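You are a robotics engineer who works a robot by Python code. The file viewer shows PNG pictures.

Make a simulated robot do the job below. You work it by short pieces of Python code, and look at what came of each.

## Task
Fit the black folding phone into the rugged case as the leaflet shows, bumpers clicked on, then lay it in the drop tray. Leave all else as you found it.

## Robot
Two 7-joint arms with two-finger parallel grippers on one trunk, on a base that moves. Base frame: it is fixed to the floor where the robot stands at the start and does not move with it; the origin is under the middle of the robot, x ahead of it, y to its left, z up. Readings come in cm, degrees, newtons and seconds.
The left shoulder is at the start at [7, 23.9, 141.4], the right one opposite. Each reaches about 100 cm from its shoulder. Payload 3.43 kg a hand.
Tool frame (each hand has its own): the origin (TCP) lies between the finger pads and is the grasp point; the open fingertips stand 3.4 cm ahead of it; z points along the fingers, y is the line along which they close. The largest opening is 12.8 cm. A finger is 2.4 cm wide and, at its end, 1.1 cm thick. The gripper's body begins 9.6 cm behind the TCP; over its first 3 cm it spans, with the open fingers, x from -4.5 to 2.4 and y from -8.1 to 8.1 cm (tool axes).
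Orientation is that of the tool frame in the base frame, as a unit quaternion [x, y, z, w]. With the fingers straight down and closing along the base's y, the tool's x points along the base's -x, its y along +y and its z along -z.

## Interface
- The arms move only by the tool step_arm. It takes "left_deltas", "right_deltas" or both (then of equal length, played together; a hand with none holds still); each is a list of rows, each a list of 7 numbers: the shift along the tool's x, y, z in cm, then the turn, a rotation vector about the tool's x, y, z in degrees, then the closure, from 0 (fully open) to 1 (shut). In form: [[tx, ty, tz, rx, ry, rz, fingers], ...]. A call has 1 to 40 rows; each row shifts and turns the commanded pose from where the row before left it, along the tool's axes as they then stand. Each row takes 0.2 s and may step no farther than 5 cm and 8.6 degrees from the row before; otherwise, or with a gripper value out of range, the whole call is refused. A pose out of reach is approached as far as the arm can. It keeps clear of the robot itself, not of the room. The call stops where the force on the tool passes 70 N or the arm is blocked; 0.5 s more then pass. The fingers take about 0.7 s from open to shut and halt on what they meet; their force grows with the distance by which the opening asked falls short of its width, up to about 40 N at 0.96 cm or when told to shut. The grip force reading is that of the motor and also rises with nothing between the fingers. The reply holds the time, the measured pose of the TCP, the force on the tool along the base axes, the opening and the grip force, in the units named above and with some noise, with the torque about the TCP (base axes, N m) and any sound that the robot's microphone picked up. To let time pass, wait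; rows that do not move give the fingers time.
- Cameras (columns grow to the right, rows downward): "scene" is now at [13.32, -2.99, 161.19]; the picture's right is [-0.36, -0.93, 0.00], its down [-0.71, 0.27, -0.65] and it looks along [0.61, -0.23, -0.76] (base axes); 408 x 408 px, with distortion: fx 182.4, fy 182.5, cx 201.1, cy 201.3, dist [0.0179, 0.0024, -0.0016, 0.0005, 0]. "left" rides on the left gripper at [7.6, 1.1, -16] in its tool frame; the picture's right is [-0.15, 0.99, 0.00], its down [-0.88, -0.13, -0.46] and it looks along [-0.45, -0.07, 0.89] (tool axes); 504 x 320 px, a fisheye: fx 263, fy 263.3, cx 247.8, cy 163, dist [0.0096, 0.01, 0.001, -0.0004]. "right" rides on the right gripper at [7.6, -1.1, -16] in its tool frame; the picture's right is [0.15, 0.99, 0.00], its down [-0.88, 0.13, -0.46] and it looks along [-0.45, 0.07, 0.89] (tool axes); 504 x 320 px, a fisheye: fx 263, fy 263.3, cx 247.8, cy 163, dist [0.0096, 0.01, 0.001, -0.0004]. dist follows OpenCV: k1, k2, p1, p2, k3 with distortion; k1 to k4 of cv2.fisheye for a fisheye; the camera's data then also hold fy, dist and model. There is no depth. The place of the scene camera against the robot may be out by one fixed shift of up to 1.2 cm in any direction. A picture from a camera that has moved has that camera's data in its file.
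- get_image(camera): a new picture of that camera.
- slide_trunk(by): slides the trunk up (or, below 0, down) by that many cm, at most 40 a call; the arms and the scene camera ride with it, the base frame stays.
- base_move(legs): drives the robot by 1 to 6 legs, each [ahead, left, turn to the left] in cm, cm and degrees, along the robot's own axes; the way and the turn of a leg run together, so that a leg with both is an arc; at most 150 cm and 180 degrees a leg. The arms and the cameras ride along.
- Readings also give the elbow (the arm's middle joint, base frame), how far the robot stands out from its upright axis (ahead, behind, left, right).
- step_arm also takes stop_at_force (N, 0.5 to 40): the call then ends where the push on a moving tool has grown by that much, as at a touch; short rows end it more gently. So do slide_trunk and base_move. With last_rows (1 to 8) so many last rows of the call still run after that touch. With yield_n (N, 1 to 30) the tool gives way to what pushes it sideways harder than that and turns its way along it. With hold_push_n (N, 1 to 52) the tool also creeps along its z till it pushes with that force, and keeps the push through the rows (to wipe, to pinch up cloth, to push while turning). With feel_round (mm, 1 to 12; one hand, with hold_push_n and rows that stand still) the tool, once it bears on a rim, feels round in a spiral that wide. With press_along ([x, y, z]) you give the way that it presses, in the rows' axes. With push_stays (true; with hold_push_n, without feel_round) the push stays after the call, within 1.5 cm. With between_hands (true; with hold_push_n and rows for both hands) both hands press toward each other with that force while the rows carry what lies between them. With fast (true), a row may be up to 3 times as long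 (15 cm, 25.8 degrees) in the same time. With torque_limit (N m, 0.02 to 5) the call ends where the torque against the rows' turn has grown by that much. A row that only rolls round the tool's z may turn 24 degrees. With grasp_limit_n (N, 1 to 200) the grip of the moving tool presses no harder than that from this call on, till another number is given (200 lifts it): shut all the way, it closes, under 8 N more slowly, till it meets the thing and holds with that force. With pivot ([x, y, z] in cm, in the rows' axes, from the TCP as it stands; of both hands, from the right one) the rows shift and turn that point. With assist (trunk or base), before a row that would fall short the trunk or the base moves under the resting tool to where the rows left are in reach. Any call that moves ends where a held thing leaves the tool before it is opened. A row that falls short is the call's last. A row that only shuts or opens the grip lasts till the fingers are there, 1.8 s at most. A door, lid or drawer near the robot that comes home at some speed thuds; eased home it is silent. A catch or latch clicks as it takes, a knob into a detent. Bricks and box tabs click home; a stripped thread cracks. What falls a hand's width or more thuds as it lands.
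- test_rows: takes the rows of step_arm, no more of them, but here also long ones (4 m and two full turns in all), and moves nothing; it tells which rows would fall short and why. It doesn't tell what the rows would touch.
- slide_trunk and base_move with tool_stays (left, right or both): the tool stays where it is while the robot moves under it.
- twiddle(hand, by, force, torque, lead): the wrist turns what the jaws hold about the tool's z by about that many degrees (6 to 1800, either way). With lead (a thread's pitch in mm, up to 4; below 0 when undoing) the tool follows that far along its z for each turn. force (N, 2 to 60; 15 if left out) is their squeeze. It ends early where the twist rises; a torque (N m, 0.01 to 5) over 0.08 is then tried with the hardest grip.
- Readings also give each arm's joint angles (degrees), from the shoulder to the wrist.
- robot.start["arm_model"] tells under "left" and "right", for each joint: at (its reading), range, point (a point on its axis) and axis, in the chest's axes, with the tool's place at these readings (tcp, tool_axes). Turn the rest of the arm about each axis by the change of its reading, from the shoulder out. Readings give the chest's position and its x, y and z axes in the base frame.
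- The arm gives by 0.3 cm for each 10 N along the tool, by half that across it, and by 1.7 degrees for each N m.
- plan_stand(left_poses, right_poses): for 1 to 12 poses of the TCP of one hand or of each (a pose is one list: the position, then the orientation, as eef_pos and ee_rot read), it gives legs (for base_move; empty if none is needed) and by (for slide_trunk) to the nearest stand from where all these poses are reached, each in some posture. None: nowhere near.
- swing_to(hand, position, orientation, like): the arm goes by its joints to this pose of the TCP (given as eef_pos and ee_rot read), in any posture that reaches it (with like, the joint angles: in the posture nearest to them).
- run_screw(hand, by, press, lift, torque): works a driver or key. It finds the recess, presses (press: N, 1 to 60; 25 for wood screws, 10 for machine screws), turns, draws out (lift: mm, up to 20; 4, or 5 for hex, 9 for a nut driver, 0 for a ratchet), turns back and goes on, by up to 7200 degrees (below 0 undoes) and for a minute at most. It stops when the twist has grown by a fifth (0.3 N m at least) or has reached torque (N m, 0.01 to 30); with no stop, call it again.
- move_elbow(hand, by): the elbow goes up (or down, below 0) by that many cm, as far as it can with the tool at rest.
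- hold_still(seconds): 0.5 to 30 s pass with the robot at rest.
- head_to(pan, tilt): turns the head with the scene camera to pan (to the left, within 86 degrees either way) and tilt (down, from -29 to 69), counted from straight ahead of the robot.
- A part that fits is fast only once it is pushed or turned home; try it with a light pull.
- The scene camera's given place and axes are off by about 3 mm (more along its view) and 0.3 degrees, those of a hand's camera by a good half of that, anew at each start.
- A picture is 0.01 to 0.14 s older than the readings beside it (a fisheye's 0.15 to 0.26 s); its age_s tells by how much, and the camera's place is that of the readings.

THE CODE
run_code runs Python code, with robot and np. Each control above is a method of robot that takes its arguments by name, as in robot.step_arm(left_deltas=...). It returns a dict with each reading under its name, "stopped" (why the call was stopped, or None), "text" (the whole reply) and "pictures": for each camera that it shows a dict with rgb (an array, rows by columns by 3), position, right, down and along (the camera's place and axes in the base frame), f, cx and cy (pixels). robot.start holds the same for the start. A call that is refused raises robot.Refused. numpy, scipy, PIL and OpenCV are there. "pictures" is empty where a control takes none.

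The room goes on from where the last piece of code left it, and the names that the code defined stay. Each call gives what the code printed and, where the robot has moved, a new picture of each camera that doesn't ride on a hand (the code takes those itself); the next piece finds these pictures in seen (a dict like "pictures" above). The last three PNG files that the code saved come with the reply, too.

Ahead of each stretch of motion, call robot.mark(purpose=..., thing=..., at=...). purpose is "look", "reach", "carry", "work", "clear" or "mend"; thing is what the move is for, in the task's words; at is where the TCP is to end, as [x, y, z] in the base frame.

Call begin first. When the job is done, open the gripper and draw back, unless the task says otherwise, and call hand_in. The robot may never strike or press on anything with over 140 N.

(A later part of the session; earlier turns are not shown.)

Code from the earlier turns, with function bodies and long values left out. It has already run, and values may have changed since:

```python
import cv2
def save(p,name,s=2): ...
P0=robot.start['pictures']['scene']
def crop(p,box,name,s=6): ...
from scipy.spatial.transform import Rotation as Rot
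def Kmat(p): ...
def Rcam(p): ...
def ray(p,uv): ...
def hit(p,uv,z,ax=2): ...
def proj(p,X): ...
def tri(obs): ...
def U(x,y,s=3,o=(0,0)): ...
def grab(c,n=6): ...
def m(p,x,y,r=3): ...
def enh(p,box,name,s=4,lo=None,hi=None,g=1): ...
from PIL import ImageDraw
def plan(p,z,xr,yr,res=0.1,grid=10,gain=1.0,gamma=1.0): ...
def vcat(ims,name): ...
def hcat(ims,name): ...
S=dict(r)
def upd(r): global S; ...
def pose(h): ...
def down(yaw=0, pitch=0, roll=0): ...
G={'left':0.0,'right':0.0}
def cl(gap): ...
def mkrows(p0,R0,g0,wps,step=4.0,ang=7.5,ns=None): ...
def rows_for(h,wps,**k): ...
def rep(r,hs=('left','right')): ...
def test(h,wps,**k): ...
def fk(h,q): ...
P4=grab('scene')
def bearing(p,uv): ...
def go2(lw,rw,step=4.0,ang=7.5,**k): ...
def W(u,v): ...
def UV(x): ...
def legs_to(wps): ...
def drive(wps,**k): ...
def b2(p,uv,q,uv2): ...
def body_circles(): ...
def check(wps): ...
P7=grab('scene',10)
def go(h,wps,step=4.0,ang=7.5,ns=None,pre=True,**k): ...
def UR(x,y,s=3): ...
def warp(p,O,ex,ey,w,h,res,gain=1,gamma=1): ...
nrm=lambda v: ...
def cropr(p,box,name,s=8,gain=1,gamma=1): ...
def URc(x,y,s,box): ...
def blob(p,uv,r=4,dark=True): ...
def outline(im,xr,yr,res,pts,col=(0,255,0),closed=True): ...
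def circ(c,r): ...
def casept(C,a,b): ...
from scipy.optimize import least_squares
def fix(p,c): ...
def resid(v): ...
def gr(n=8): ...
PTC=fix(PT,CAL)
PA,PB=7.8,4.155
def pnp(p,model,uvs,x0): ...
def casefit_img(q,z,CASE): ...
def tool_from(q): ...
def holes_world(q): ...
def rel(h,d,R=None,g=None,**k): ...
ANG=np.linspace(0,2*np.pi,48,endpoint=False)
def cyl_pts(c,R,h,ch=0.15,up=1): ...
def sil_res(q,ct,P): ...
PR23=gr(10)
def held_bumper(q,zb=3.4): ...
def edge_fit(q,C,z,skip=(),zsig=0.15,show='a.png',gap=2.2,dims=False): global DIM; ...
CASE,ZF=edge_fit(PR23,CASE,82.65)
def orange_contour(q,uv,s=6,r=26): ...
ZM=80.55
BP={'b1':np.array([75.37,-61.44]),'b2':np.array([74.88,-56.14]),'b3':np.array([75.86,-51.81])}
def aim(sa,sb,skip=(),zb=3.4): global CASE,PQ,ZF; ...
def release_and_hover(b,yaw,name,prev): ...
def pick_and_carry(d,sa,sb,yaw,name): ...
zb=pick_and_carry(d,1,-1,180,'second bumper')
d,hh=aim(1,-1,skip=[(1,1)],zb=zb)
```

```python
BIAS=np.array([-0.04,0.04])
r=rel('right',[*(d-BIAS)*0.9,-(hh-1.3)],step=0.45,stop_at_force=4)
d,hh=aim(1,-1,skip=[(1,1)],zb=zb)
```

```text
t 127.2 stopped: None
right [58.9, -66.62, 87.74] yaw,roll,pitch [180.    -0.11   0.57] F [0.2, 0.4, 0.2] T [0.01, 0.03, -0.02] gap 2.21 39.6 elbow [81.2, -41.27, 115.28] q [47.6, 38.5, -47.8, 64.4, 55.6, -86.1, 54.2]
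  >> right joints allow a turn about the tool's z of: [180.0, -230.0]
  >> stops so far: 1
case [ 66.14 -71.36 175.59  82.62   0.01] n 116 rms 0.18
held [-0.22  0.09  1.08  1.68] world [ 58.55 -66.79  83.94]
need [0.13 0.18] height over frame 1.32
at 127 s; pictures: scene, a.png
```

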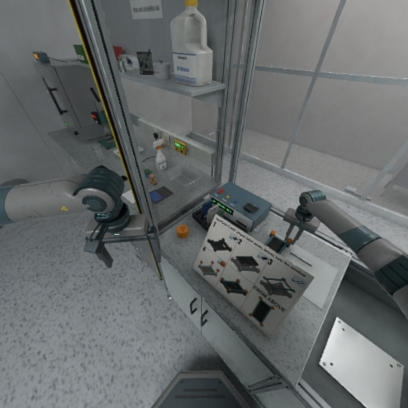

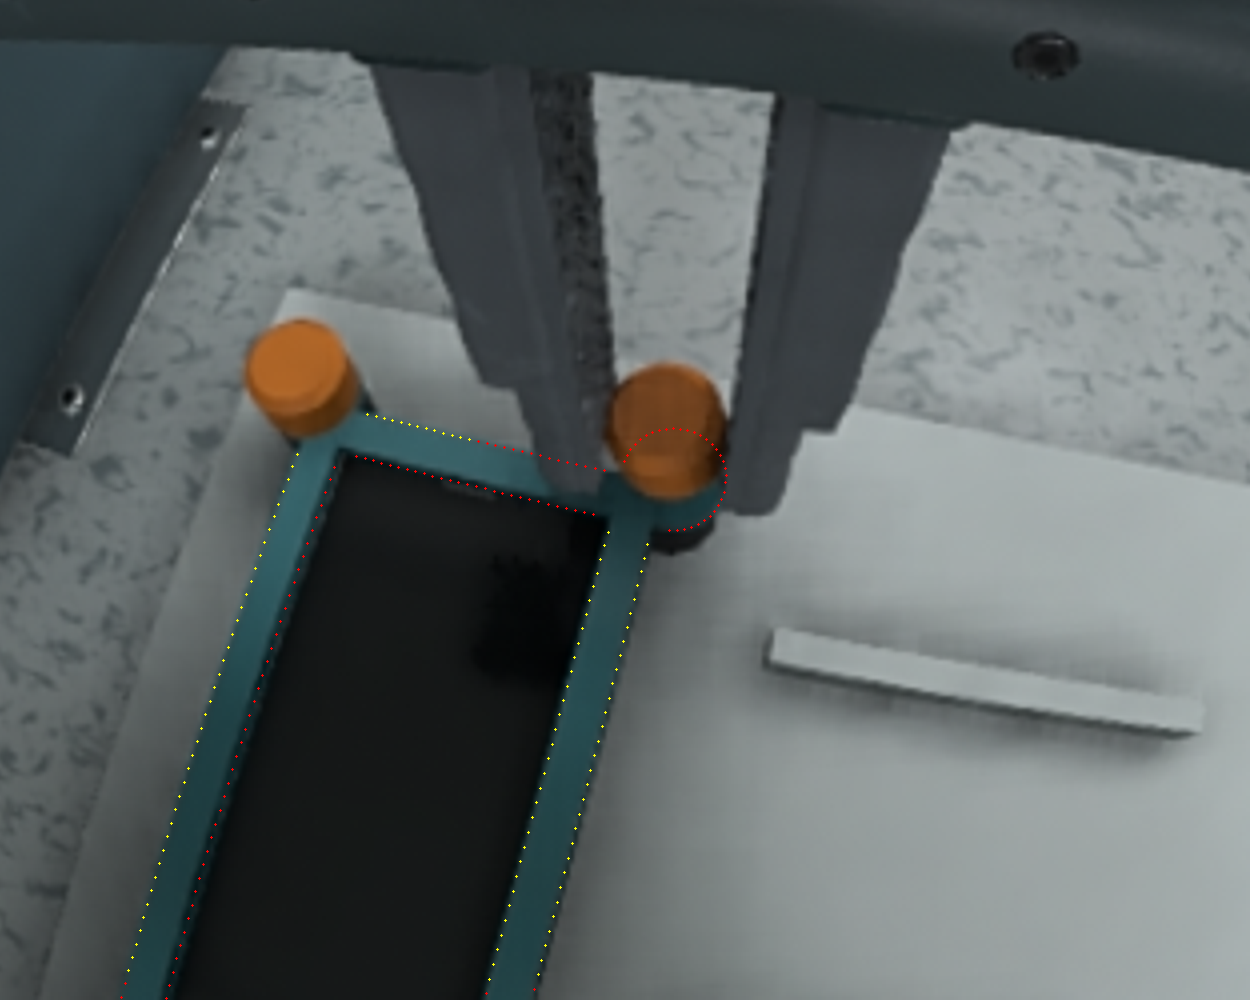

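```python
def seat(d,hh,sa,sb,skip,zb,name):
    p,_=pose('right');c=d-BIAS
    robot.mark(purpose="work", thing=name, at=[float(p[0]+c[0]),float(p[1]+c[1]),float(p[2]-hh)])
    r=go('right',[(p+[*c,-0.08],None,None),(p+[*c,-(hh-0.45)],None,None)],step=0.17,stop_at_force=5)
    d,hh=aim(sa,sb,skip=skip,zb=zb)
    if hh>0.7: print('NOT ENTERED');return False
    r=rel('right',[0,0,-1.4],step=0.18,stop_at_force=15,pre=False)
    d,hh=aim(sa,sb,skip=skip,zb=zb)
    if 'snap' not in r['text']: print('NO SNAP');return False
    r=rel('right',[0,0,0.35],step=0.2,extra=3,pre=False)
    return True
seat(d,hh,1,-1,[(1,1)],zb,'second bumper')
```

```text
t 129.3 stopped: stopped in row 7 (right hand): the force on the tool changed by as much as was asked; the commanded pose now lies on the row's line, as far along as the tool got
right [59.08, -66.71, 87.02] yaw,roll,pitch [-179.89   -0.12    0.46] F [0.9, -0.7, 1.0] T [-0.03, -0.02, 0.0] gap 2.21 39.6 elbow [81.52, -40.81, 115.38] q [47.1, 38.4, -47.7, 64.1, 55.5, -85.6, 53.9]
  >> right joints allow a turn about the tool's z of: [180.0, -230.0]
  >> stops so far: 1
  >> stopped in row 7 (right hand): the force on the tool changed by as much as was asked; the commanded pose now lies on the row's line, as far along as the tool got
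case [ 65.99 -71.49 175.56  82.6    0.02] n 114 rms 0.19
held [-0.2   0.08  1.07  1.72] world [ 58.64 -66.7   83.18]
need [-0.11 -0.04] height over frame 0.58
t 131.4 stopped: stopped in row 8 (right hand): the force on the tool changed by as much as was asked; the commanded pose now lies on the row's line, as far along as the tool got
right [58.94, -66.63, 86.97] yaw,roll,pitch [-179.89   -0.11    0.34] F [1.1, 0.7, 3.5] T [0.01, -0.05, -0.03] gap 2.13 39.9 elbow [81.4, -40.94, 115.26] q [47.1, 38.2, -47.6, 63.6, 55.3, -85.5, 53.6]
  >> right joints allow a turn about the tool's z of: [180.0, -230.0]
  >> stops so far: 1
  >> stopped in row 8 (right hand): the force on the tool changed by as much as was asked; the commanded pose now lies on the row's line, as far along as the tool got
case [ 66.22 -71.54 175.55  82.68   0.02] n 115 rms 0.13
held [-0.25  0.09  1.06  1.85] world [ 58.8  -66.73  83.08]
need [-0.04 -0.06] height over frame 0.4
NO SNAP
at 131 s; pictures: scene, a.png
```

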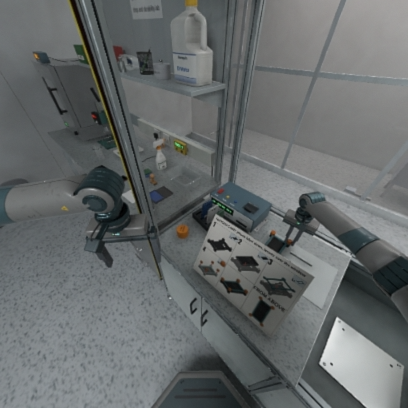

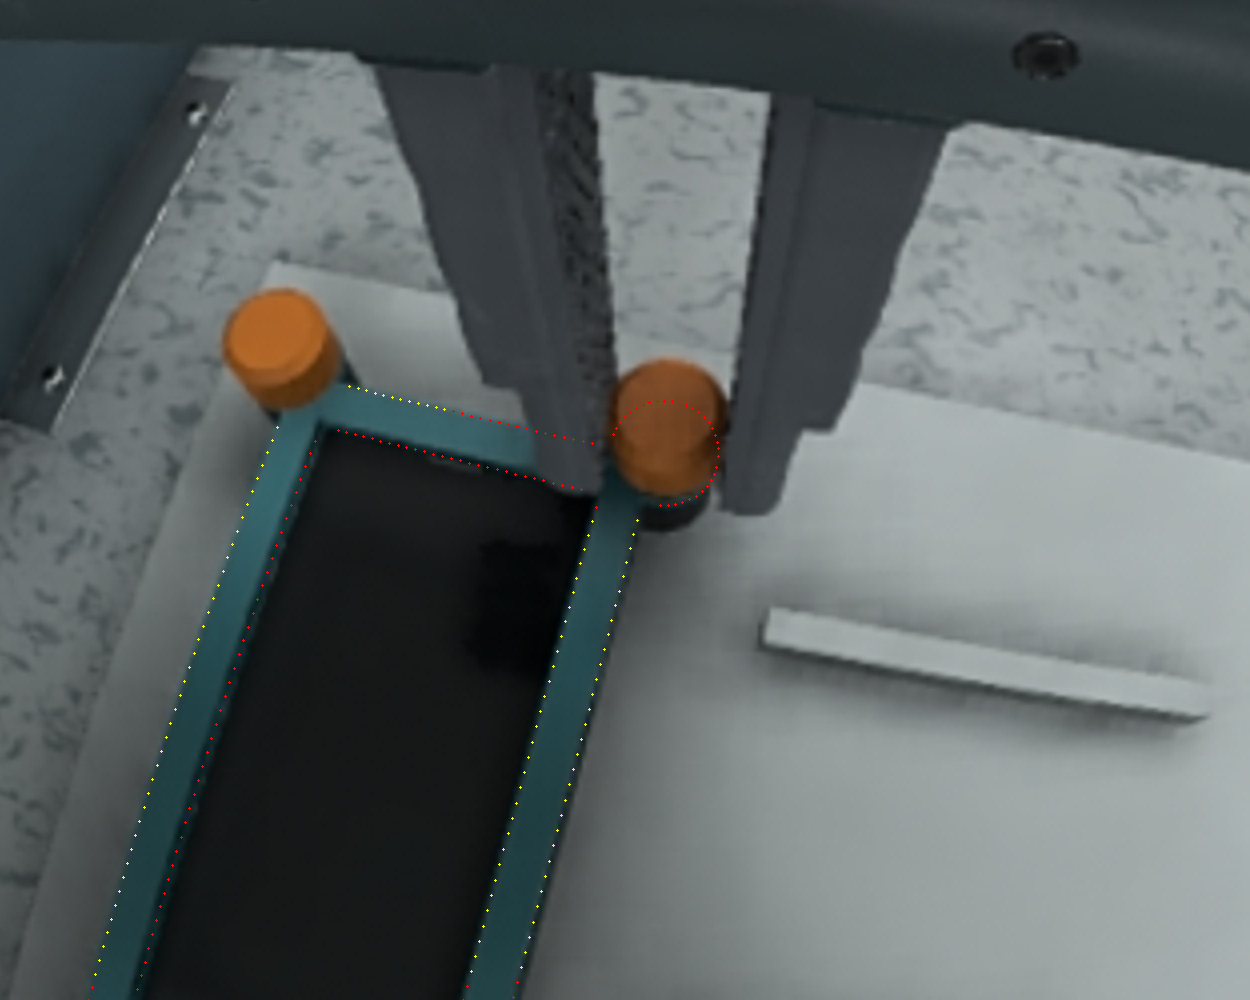

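```python
PQ=gr(16)
def ov(q,tools,box=(225,145,295,215),s=10):
    im=cropr(q,box,None,s,1.4,.7);d=ImageDraw.Draw(im)
    for P,col in tools:
        uv=proj(q,P);pts=[((503-a-box[0]+.5)*s,(319-b-box[1]+.5)*s) for a,b in uv];d.line(pts+pts[:1],fill=col)
    return im
c=casept(CASE,PA,-PB)
ring=lambda c,r,z:np.c_[c[0]+r*np.cos(ANG),c[1]+r*np.sin(ANG),np.full(48,z)]
hcat([ov(PR23,[]),ov(PQ,[(ring(c,1.1,ZF),(0,255,0)),(ring(c,1.1,ZM),(0,0,255))])],'a.png')
qq=dict(PTC);qq['rgb']=PQ['rgb'];ct=orange_contour(qq,proj(qq,[0,0,3]))
def tilted(v,zb): return Rot.from_rotvec(np.radians([v[2],v[3],0])).apply(cyl_pts([0,0,0],1.09,1.4,ch=0.17,up=-1))+[v[0],v[1],zb]
for nm,q,z_ in (('now',PQ,3.75),('first',PR23,3.5)):
    qq['rgb']=q['rgb'];ct=orange_contour(qq,proj(qq,[0,0,3]))
    s=least_squares(lambda v:sil_res(qq,ct,tilted(v,z_)),[0,0,0,0],loss='soft_l1',f_scale=0.3);print(nm,s.x,np.sqrt(np.mean(s.fun**2)))
ct=orange_contour(PQ,proj(PQ,[*casept(CASE,PA,PB),ZF+.7]))
s=least_squares(lambda v:sil_res(PQ,ct,cyl_pts([v[0],v[1],ZF],v[2],v[3])),[*casept(CASE,PA,PB),1.1,1.4],loss='soft_l1',f_scale=0.3);print(s.x,casept(CASE,PA,PB))
```

```text
now [-0.22  0.07  2.62  7.56] 0.5404235763921506
first [0.04 0.07 1.74 3.02] 0.24004883927923135
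[ 58.06 -75.19   1.13   1.26] [ 58.12 -75.07]
at 131 s; pictures: a.png
```

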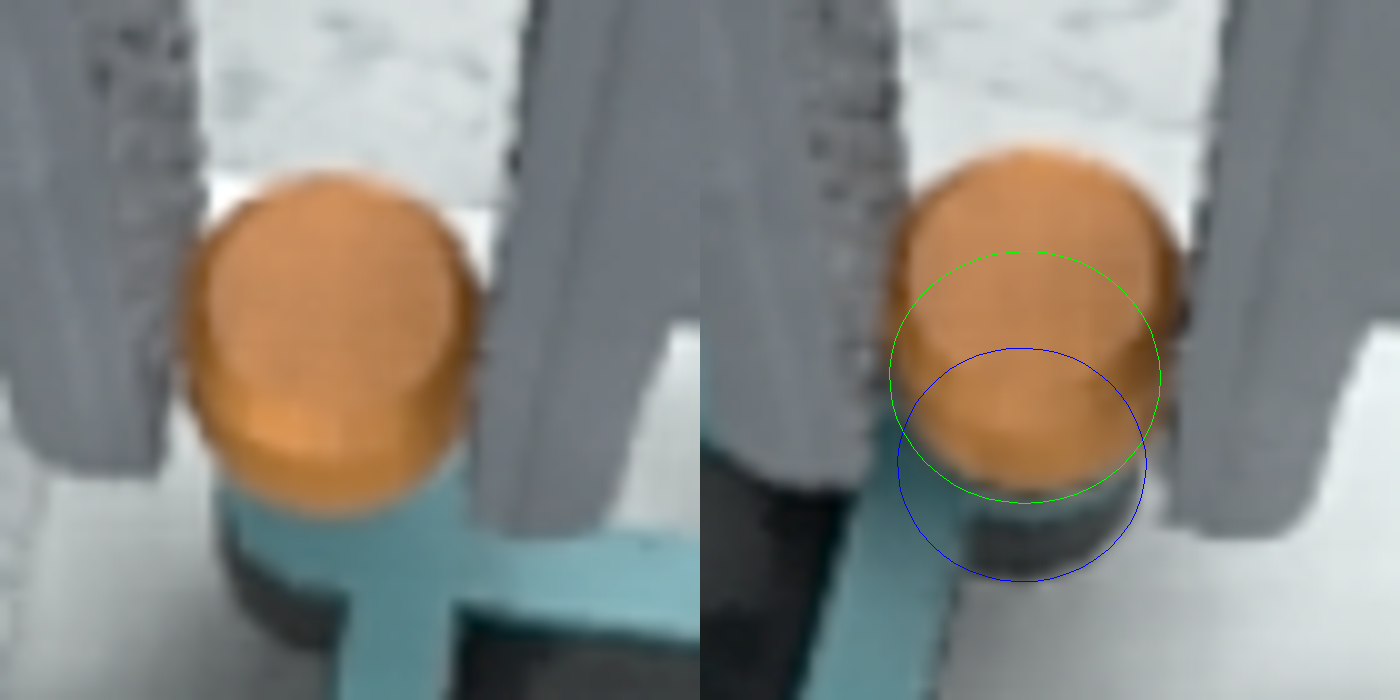

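```python
r=upd(robot.step_arm(right_deltas=[[0,0,0,0,0,0,1.0]]*6,hold_push_n=22,feel_round=2.5));rep(r,('right',))
d,hh=aim(1,-1,skip=[(1,1)],zb=zb)
```

```text
t 135.8 stopped: stopped in row 6 (right hand): it sank and bears again, or is held from two sides; the commanded pose is now the measured one
right [58.86, -66.72, 86.34] yaw,roll,pitch [180.     0.11  -0.34] F [3.4, 0.4, 4.5] T [0.12, -0.11, 0.03] gap 2.15 40.7 elbow [81.72, -41.77, 114.77] q [47.0, 37.4, -47.1, 61.4, 55.3, -84.7, 52.2]
  >> left_mean force: [-0.15, 0.09, 0.02]
  >> right_mean force: [0.2, 0.53, 8.57]
  >> right joints allow a turn about the tool's z of: [170.0, -230.0]
  >> the right tool went since the first touch: [-0.23, -0.14, -0.69]
  >> stops so far: 1
  >> stopped in row 6 (right hand): it sank and bears again, or is held from two sides; the commanded pose is now the measured one
case [ 66.06 -71.4  175.58  82.65   0.02] n 112 rms 0.15
held [-0.26  0.1   1.06  1.78] world [ 58.52 -66.71  82.35]
need [0.09 0.05] height over frame -0.3
at 136 s; pictures: scene, a.png
```

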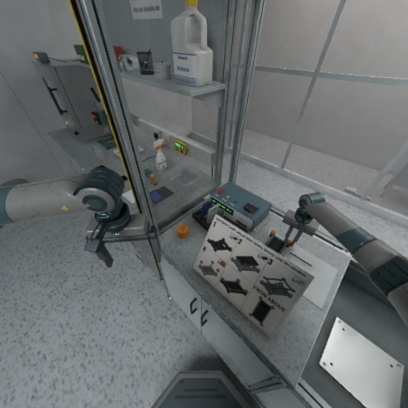

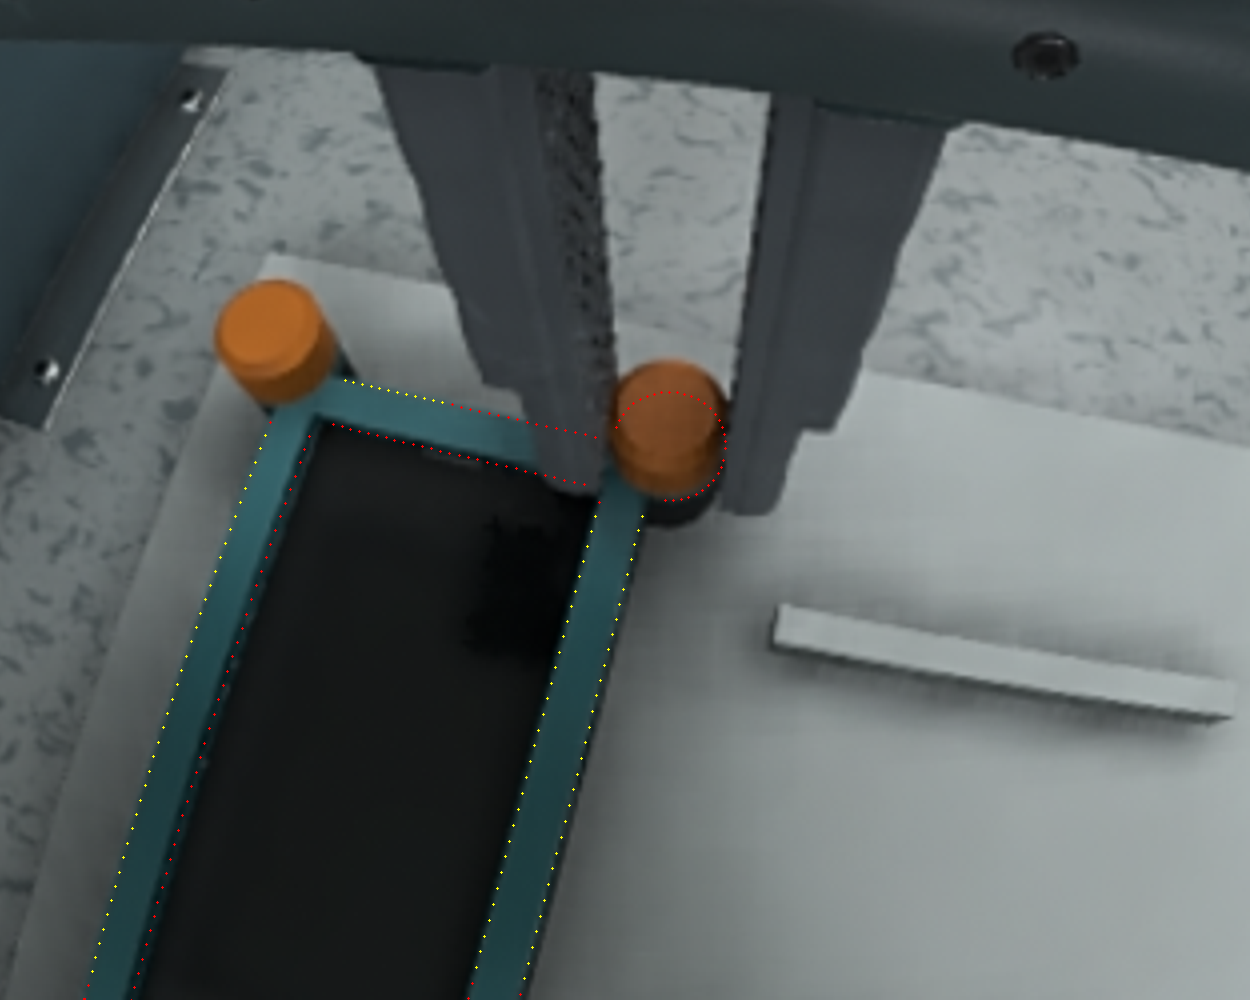

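```python
r=rel('right',[0,0,0.6],step=0.2,extra=4,pre=False)
d,hh=aim(1,-1,skip=[(1,1)],zb=zb)
```

```text
t 137.3 stopped: None
right [58.86, -66.76, 86.66] yaw,roll,pitch [179.89   0.46   0.11] F [1.3, -0.2, 0.2] T [0.0, -0.04, 0.03] gap 2.15 39.7 elbow [81.38, -41.51, 115.18] q [46.9, 37.8, -46.9, 62.4, 55.3, -84.9, 52.6]
  >> left_mean force: [0.09, 0.01, -0.02]
  >> right_mean force: [0.82, -0.29, -0.63]
  >> right joints allow a turn about the tool's z of: [180.0, -230.0]
  >> stops so far: 1
case [ 66.08 -71.54 175.96  82.66   0.02] n 113 rms 0.14
held [-0.24  0.09  1.06  1.84] world [ 58.46 -66.87  82.74]
need [0.13 0.03] height over frame 0.08
at 137 s; pictures: scene, a.png
```

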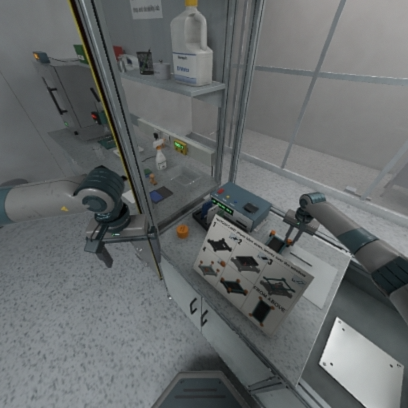

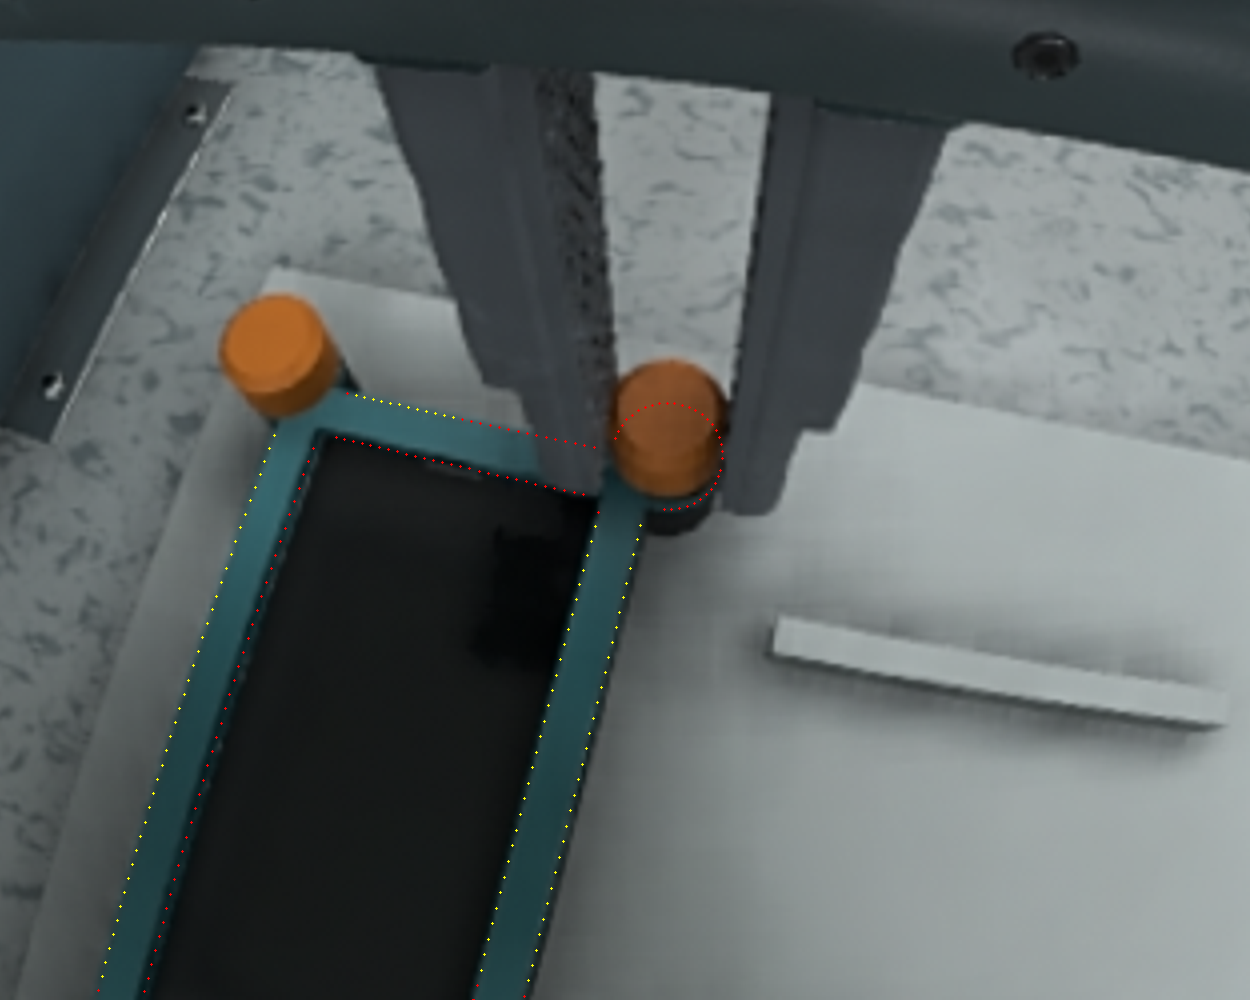

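```python
robot.mark(purpose="mend", thing="second bumper", at=[58.9,-66.75,86.5])
r=go('right',[(None,None,cl(3.0))],pre=False)
d,hh=aim(1,-1,skip=[(1,1)],zb=zb)
c=casept(CASE,PA,-PB)
ov(PQ,[(ring(c,1.1,ZF),(0,255,0))]).save('b.png')
```

```text
t 137.9 stopped: None
right [58.55, -66.71, 86.6] yaw,roll,pitch [179.89   0.46  -0.  ] F [0.3, 0.4, -0.4] T [0.01, 0.01, -0.02] gap 3.05 0.1 elbow [81.38, -41.51, 115.18] q [47.0, 37.7, -46.9, 62.2, 55.4, -84.9, 52.5]
  >> left_mean force: [0.11, 0.1, 0.13]
  >> right_mean force: [0.64, -0.22, -0.12]
  >> right joints allow a turn about the tool's z of: [180.0, -230.0]
  >> stops so far: 1
case [ 66.01 -71.45 176.03  82.66   0.02] n 114 rms 0.13
held [-0.06  0.15  1.09  1.56] world [ 58.51 -66.8   82.8 ]
need [0.   0.04] height over frame 0.13
at 138 s; pictures: scene, a.png, b.png
```

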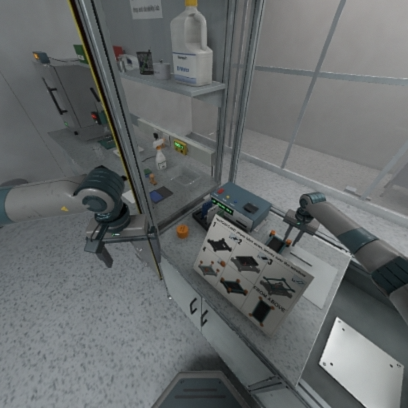

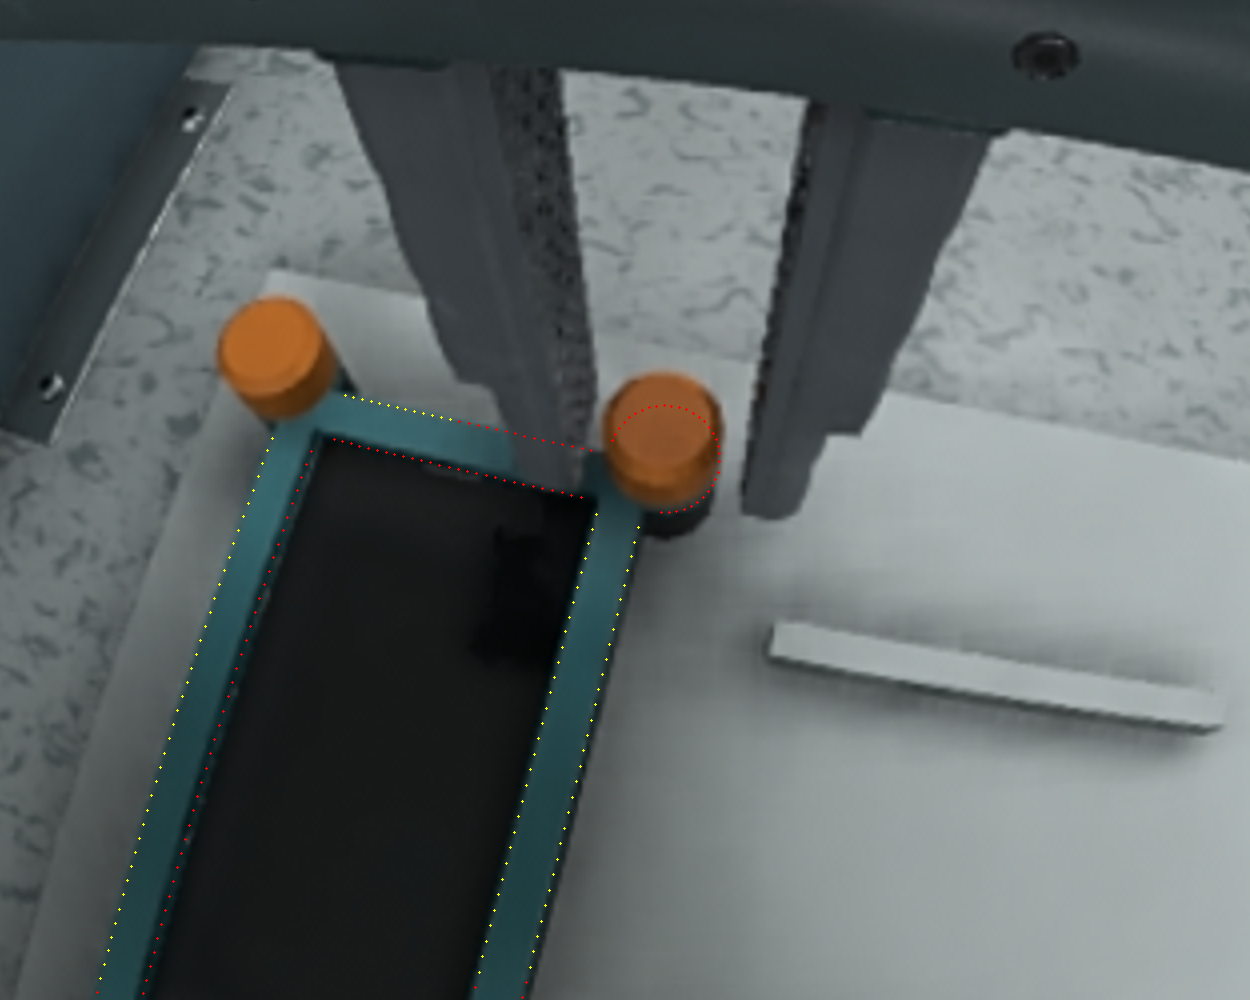

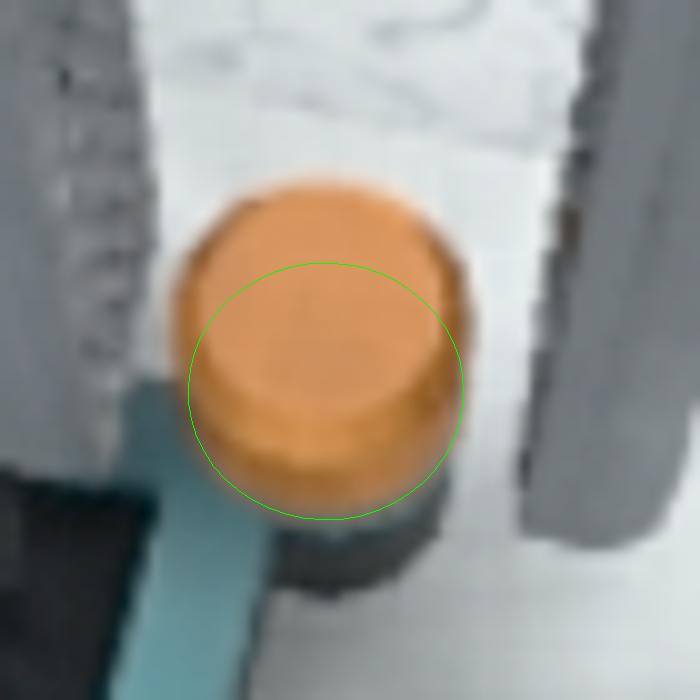

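```python
p,_=pose('right')
r=go('right',[(p+[0,-0.06,0.12],None,None),(None,None,cl(2.4)),(None,None,1.0)],pre=False)
d,hh=aim(1,-1,skip=[(1,1)],zb=zb)
robot.mark(purpose="work", thing="second bumper", at=[58.7,-66.75,86.4])
r=rel('right',[0,0,-1.2],step=0.15,stop_at_force=11,pre=False)
d,hh=aim(1,-1,skip=[(1,1)],zb=zb)
```

```text
t 138.9 stopped: None
right [58.64, -66.81, 86.86] yaw,roll,pitch [179.89   0.34  -0.  ] F [0.2, -0.1, 0.3] T [0.01, 0.02, -0.04] gap 2.11 39.6 elbow [81.63, -41.57, 115.19] q [47.1, 37.7, -46.9, 62.2, 55.4, -85.2, 52.5]
  >> left_mean force: [0.32, -0.21, 0.09]
  >> right_mean force: [-0.18, -0.55, 0.24]
  >> right joints allow a turn about the tool's z of: [180.0, -230.0]
  >> stops so far: 1
case [ 66.06 -71.45 176.05  82.7    0.02] n 113 rms 0.1
held [-0.04  0.07  1.05  1.69] world [ 58.62 -66.8   82.9 ]
need [-0.05  0.04] height over frame 0.21
t 140.8 stopped: stopped in row 7 (right hand): the force on the tool changed by as much as was asked; the commanded pose now lies on the row's line, as far along as the tool got
right [58.68, -66.81, 86.6] yaw,roll,pitch [179.89   0.34  -0.  ] F [2.1, -0.4, 2.8] T [0.03, -0.05, 0.0] gap 2.11 40.1 elbow [81.39, -41.54, 115.06] q [47.1, 37.5, -46.8, 61.8, 55.3, -85.0, 52.3]
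  >> right joints allow a turn about the tool's z of: [180.0, -230.0]
  >> heard: snap
  >> stops so far: 1
  >> stopped in row 7 (right hand): the force on the tool changed by as much as was asked; the commanded pose now lies on the row's line, as far along as the tool got
case [ 65.91 -71.55 175.95  82.67   0.02] n 112 rms 0.12
held [-0.03  0.07  1.05  1.73] world [ 58.47 -66.88  82.73]
need [-0.04  0.03] height over frame 0.06
at 141 s; pictures: scene, a.png
```

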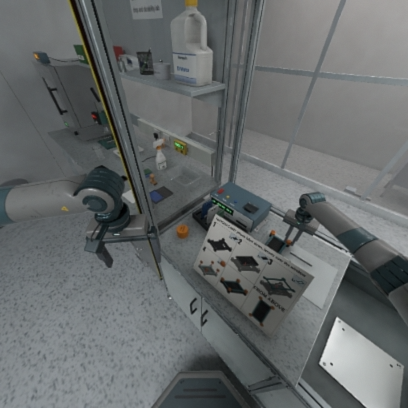

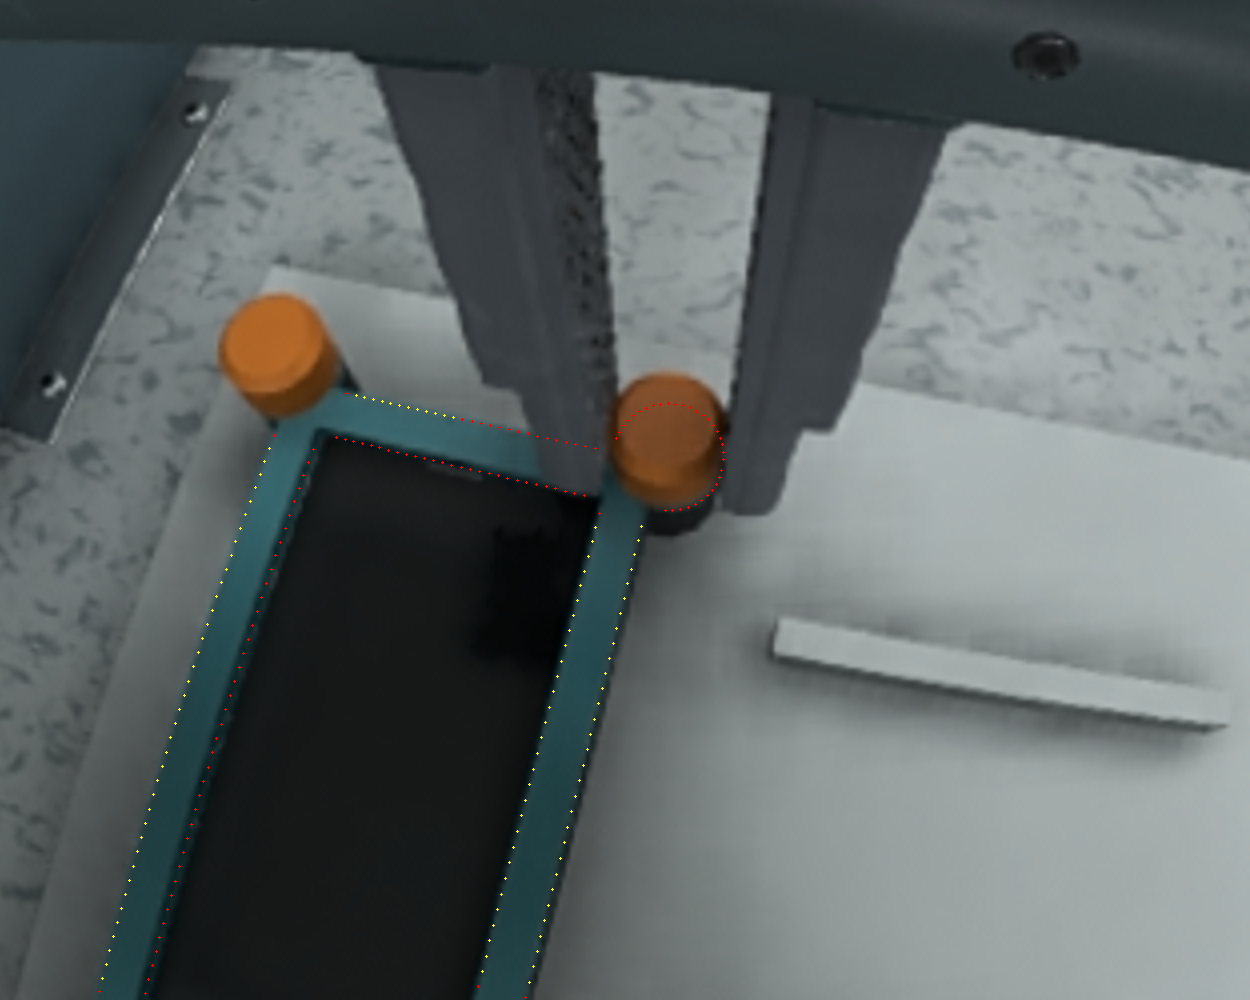

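```python
h0=hh
r=rel('right',[0,0,0.45],step=0.23,extra=3,pre=False)
d,hh=aim(1,-1,skip=[(1,1)],zb=zb)
assert r['right_mean force'][2]<-1.3 and hh-h0<0.15
d=release_and_hover('b2',220.6,'third bumper','second bumper');print(d)
```

```text
t 141.8 stopped: None
right [58.63, -66.8, 86.91] yaw,roll,pitch [-180.      0.11    0.11] F [0.5, 0.3, -2.6] T [0.05, 0.1, 0.07] gap 2.11 39.9 elbow [81.47, -41.67, 115.05] q [47.1, 37.7, -46.7, 62.6, 55.1, -85.4, 52.7]
  >> left_mean force: [-0.3, 0.29, -0.05]
  >> right_mean force: [0.03, 0.11, -3.16]
  >> right joints allow a turn about the tool's z of: [180.0, -230.0]
  >> stops so far: 1
case [ 66.   -71.58 176.3   82.75   0.02] n 113 rms 0.11
held [-0.04  0.07  1.04  1.74] world [ 58.61 -66.93  82.99]
need [-0.13  0.  ] height over frame 0.24
Traceback (most recent call last):
  File "code64", line 5, in <module>
    assert r['right_mean force'][2]<-1.3 and hh-h0<0.15
           ^^^^^^^^^^^^^^^^^^^^^^^^^^^^^^^^^^^^^^^^^^^^
AssertionError
at 142 s; pictures: scene, a.png
```

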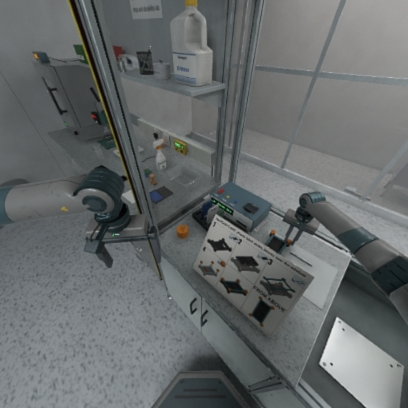

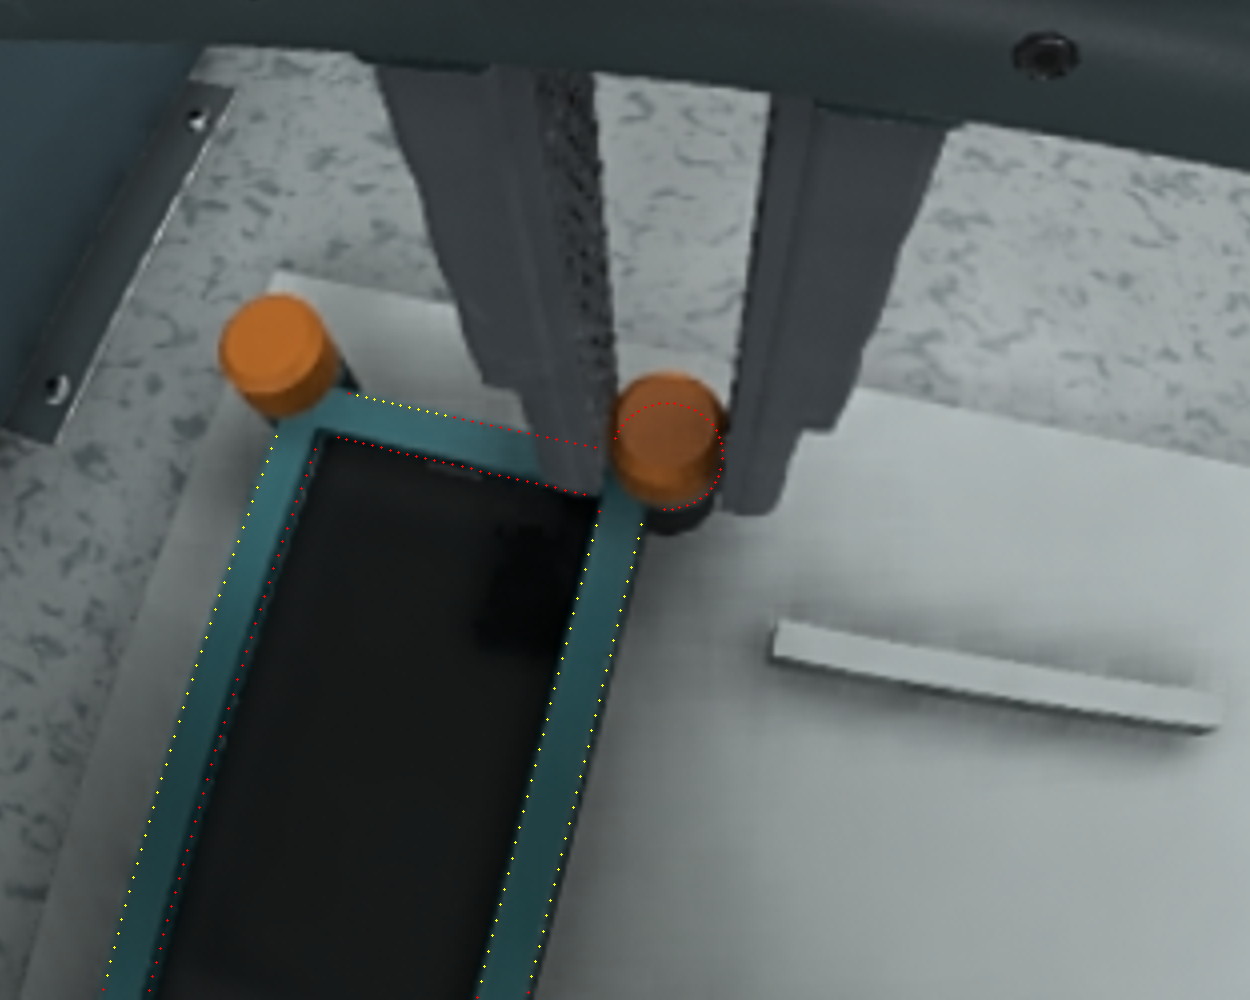

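```python
d=release_and_hover('b2',220.6,'third bumper','second bumper');print(d)
```

```text
t 142.5 stopped: None
right [58.58, -66.79, 86.92] yaw,roll,pitch [-180.      0.11   -0.  ] F [0.5, 0.1, -0.3] T [-0.01, -0.02, -0.01] gap 3.64 0.0 elbow [81.69, -41.45, 115.16] q [47.2, 37.6, -46.7, 62.2, 55.2, -85.4, 52.5]
  >> right joints allow a turn about the tool's z of: [180.0, -230.0]
  >> stops so far: 1
t 144.8 stopped: None
right [75.05, -56.08, 85.89] yaw,roll,pitch [-139.4     0.21    0.08] F [-0.4, -0.4, -0.1] T [0.02, 0.0, -0.02] gap 3.64 0.1 elbow [85.81, -24.13, 117.0] q [27.8, 58.3, -50.4, 104.3, 58.2, -80.4, 36.4]
  >> right joints allow a turn about the tool's z of: [180.0, -210.0]
  >> stops so far: 1
bumper [ 74.98 -56.08] tip [ 75.02 -56.02  82.46] rms 0.18
[-0.04 -0.06]
at 145 s; pictures: scene, r.png
```

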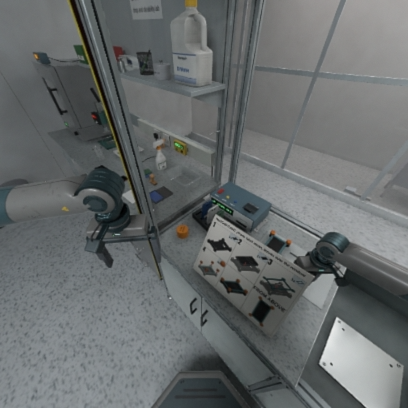

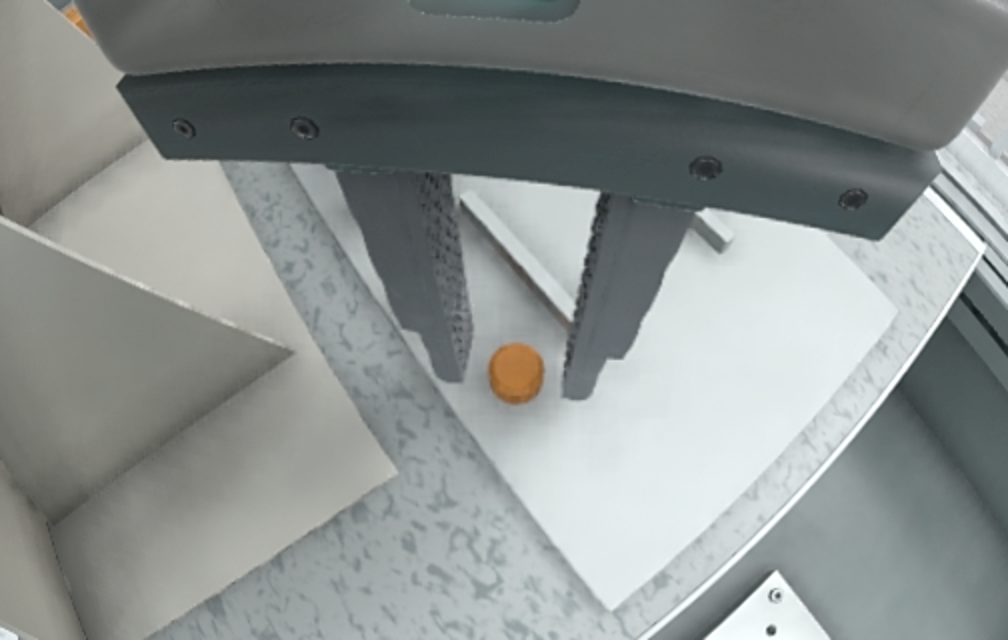

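```python
for z in (109,112): print(np.linalg.norm(hit(P7,U(155,1158),z)[:2]-[118,-81.5]))
print(tri([(P0,U(838,785)),(P4,U(378,1075))]),hit(P0,U(838,785),114)-[33.1,-29.3,98],hit(P4,[U(378,1075),U(381,1034)],116)-[33.1,-29.3,98])
G['right']=cl(3.1)
```

```text
10.745503610066471
10.631573306455282
(array([ 23.92, -28.66, 115.14]), [0.3421803747767177, 0.4105431422104903]) [-8.99  0.07 16.  ] [[-9.41  0.9  18.  ]
 [-8.52 -1.54 18.  ]]
at 145 s; pictures: none, as the robot has not moved
```

```python
zb=pick_and_carry(d,-1,1,221,'third bumper');print(zb)
SK=[(1,1),(1,-1)]
d,hh=aim(-1,1,skip=SK,zb=zb)
```

```text
t 146.1 stopped: None
right [74.99, -56.21, 84.03] yaw,roll,pitch [-139.4     0.47    0.05] F [0.5, 0.5, 0.4] T [-0.03, 0.0, -0.01] gap 3.17 0.0 elbow [85.72, -24.78, 115.97] q [27.2, 57.0, -50.9, 101.9, 57.1, -78.9, 35.4]
  >> right joints allow a turn about the tool's z of: [220.0, -210.0]
  >> stops so far: 1
t 146.7 stopped: None
right [74.98, -56.18, 84.02] yaw,roll,pitch [-139.4     0.47    0.05] F [-0.5, -0.2, 0.6] T [0.0, 0.02, 0.03] gap 2.18 40.4 elbow [85.72, -24.78, 115.97] q [27.2, 57.0, -50.9, 101.8, 57.2, -78.9, 35.3]
  >> left_mean force: [-0.27, -0.02, -0.14]
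  >> right_mean force: [0.18, 0.03, 0.07]
  >> right joints allow a turn about the tool's z of: [220.0, -210.0]
  >> stops so far: 1
t 149.1 stopped: None
right [73.58, -76.42, 88.34] yaw,roll,pitch [-138.89   -0.63    0.38] F [-0.4, -1.1, 0.4] T [0.0, -0.02, 0.02] gap 2.18 39.2 elbow [83.21, -43.42, 112.5] q [44.8, 33.7, -54.5, 86.0, 52.5, -92.6, 37.8]
  >> right joints allow a turn about the tool's z of: [190.0, -220.0]
  >> stops so far: 1
3.795415975766639
case [ 65.99 -71.61 176.04  82.67  -0.  ] n 177 rms 0.14
held [0.04 0.13 0.97 2.09] world [ 73.53 -76.47  84.53]
need [-0.04  0.18] height over frame 1.85
at 149 s; pictures: scene, a.png
```

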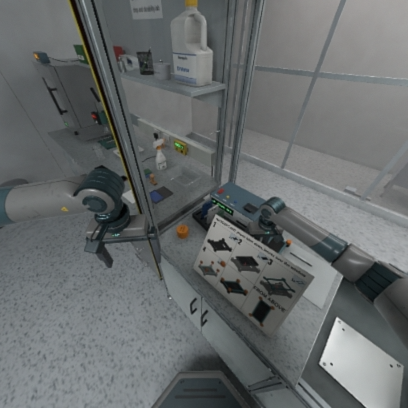

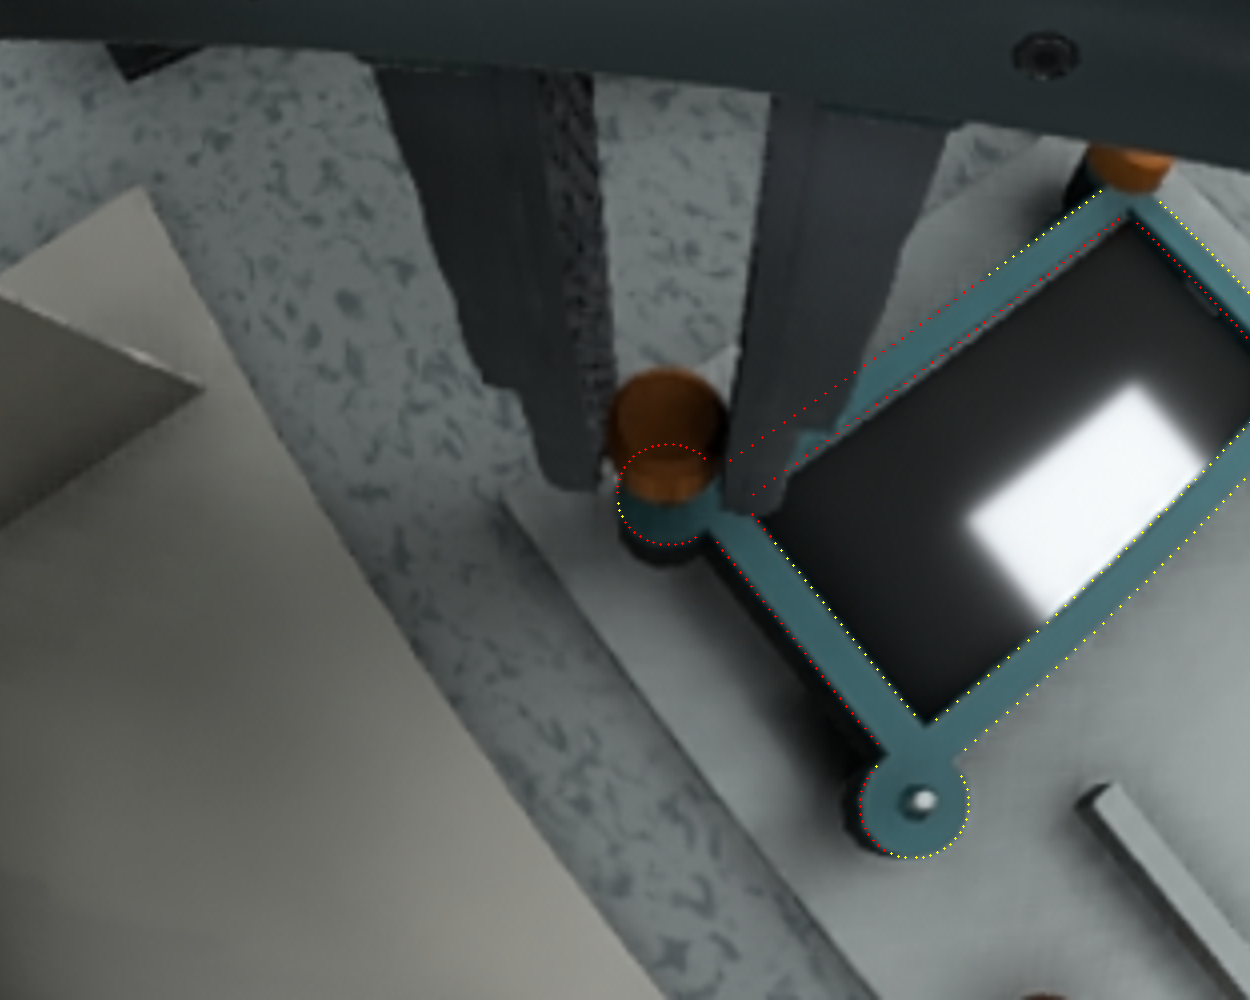

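```python
def orange_contour(q,uv,s=6,r=26):
    x0,y0=int(uv[0])-r,int(uv[1])-r
    pad=np.pad(q['rgb'],((40,40),(40,40),(0,0)),mode='edge')
    a=pad[y0+40:y0+40+2*r,x0+40:x0+40+2*r].astype(np.float32)
    a=cv2.resize(a,None,fx=s,fy=s,interpolation=cv2.INTER_CUBIC);o=(a[...,0]-a[...,2])/(a[...,0]+a[...,2]+15)
    m=(o>0.17).astype(np.uint8);n,l=cv2.connectedComponents(m);m=(l==l[r*s,r*s]).astype(np.uint8)
    ct=max(cv2.findContours(m,cv2.RETR_EXTERNAL,cv2.CHAIN_APPROX_NONE)[0],key=len)[:,0,:][::4]
    return (ct+.5)/s-.5+[x0,y0]
def held_bumper(q,zb=3.4):
    qq=dict(PTC);qq['rgb']=q['rgb']
    ct=orange_contour(qq,proj(qq,[0,0,zb-0.7]))
    s=least_squares(lambda v:sil_res(qq,ct,cyl_pts([v[0],v[1],zb],v[2],1.55,up=-1)),[0,0,1.1],loss='soft_l1',f_scale=0.3)
    t,Rt=tool_from(q);w=t+Rt@np.array([s.x[0],s.x[1],zb]);print('held',s.x,'rms',np.sqrt(np.mean(s.fun**2)).round(2),'world',w);return w
held_bumper(PR23,3.65)
wb=held_bumper(PQ,zb);d=casept(CASE,-PA,PB)-wb[:2];print(d)
def leaf_clear():
    p=fk('right',S['right_joint angles'])[2];A=np.array(S['chest axes']);w=p@A+S['chest position']
    E=np.linspace([85.5,-56.3,105],[83.2,-94,105],80)
    for n,(a,b) in dict(upper=(1,3),fore1=(3,4),fore2=(4,5),hand=(5,6)).items():
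        L=np.linspace(w[a],w[b],30);print(n,np.linalg.norm(L[:,None]-E[None],axis=2).min().round(1),end='; ')
    print()
leaf_clear()
print('leaflet base corner',hit(PQ,UR((147+366)*.75,(185+280)*.75),80.7))
```

```text
held [0.02 0.09 1.11] rms 0.24 world [ 58.29 -75.25  85.1 ]
held [-0.07  0.11  1.09] rms 0.47 world [ 73.43 -76.54  84.53]
[0.05 0.24]
upper 14.8; fore1 9.7; fore2 9.7; hand 10.5; 
leaflet base corner [ 78.83 -93.45  80.7 ]
at 149 s; pictures: none, as the robot has not moved
```

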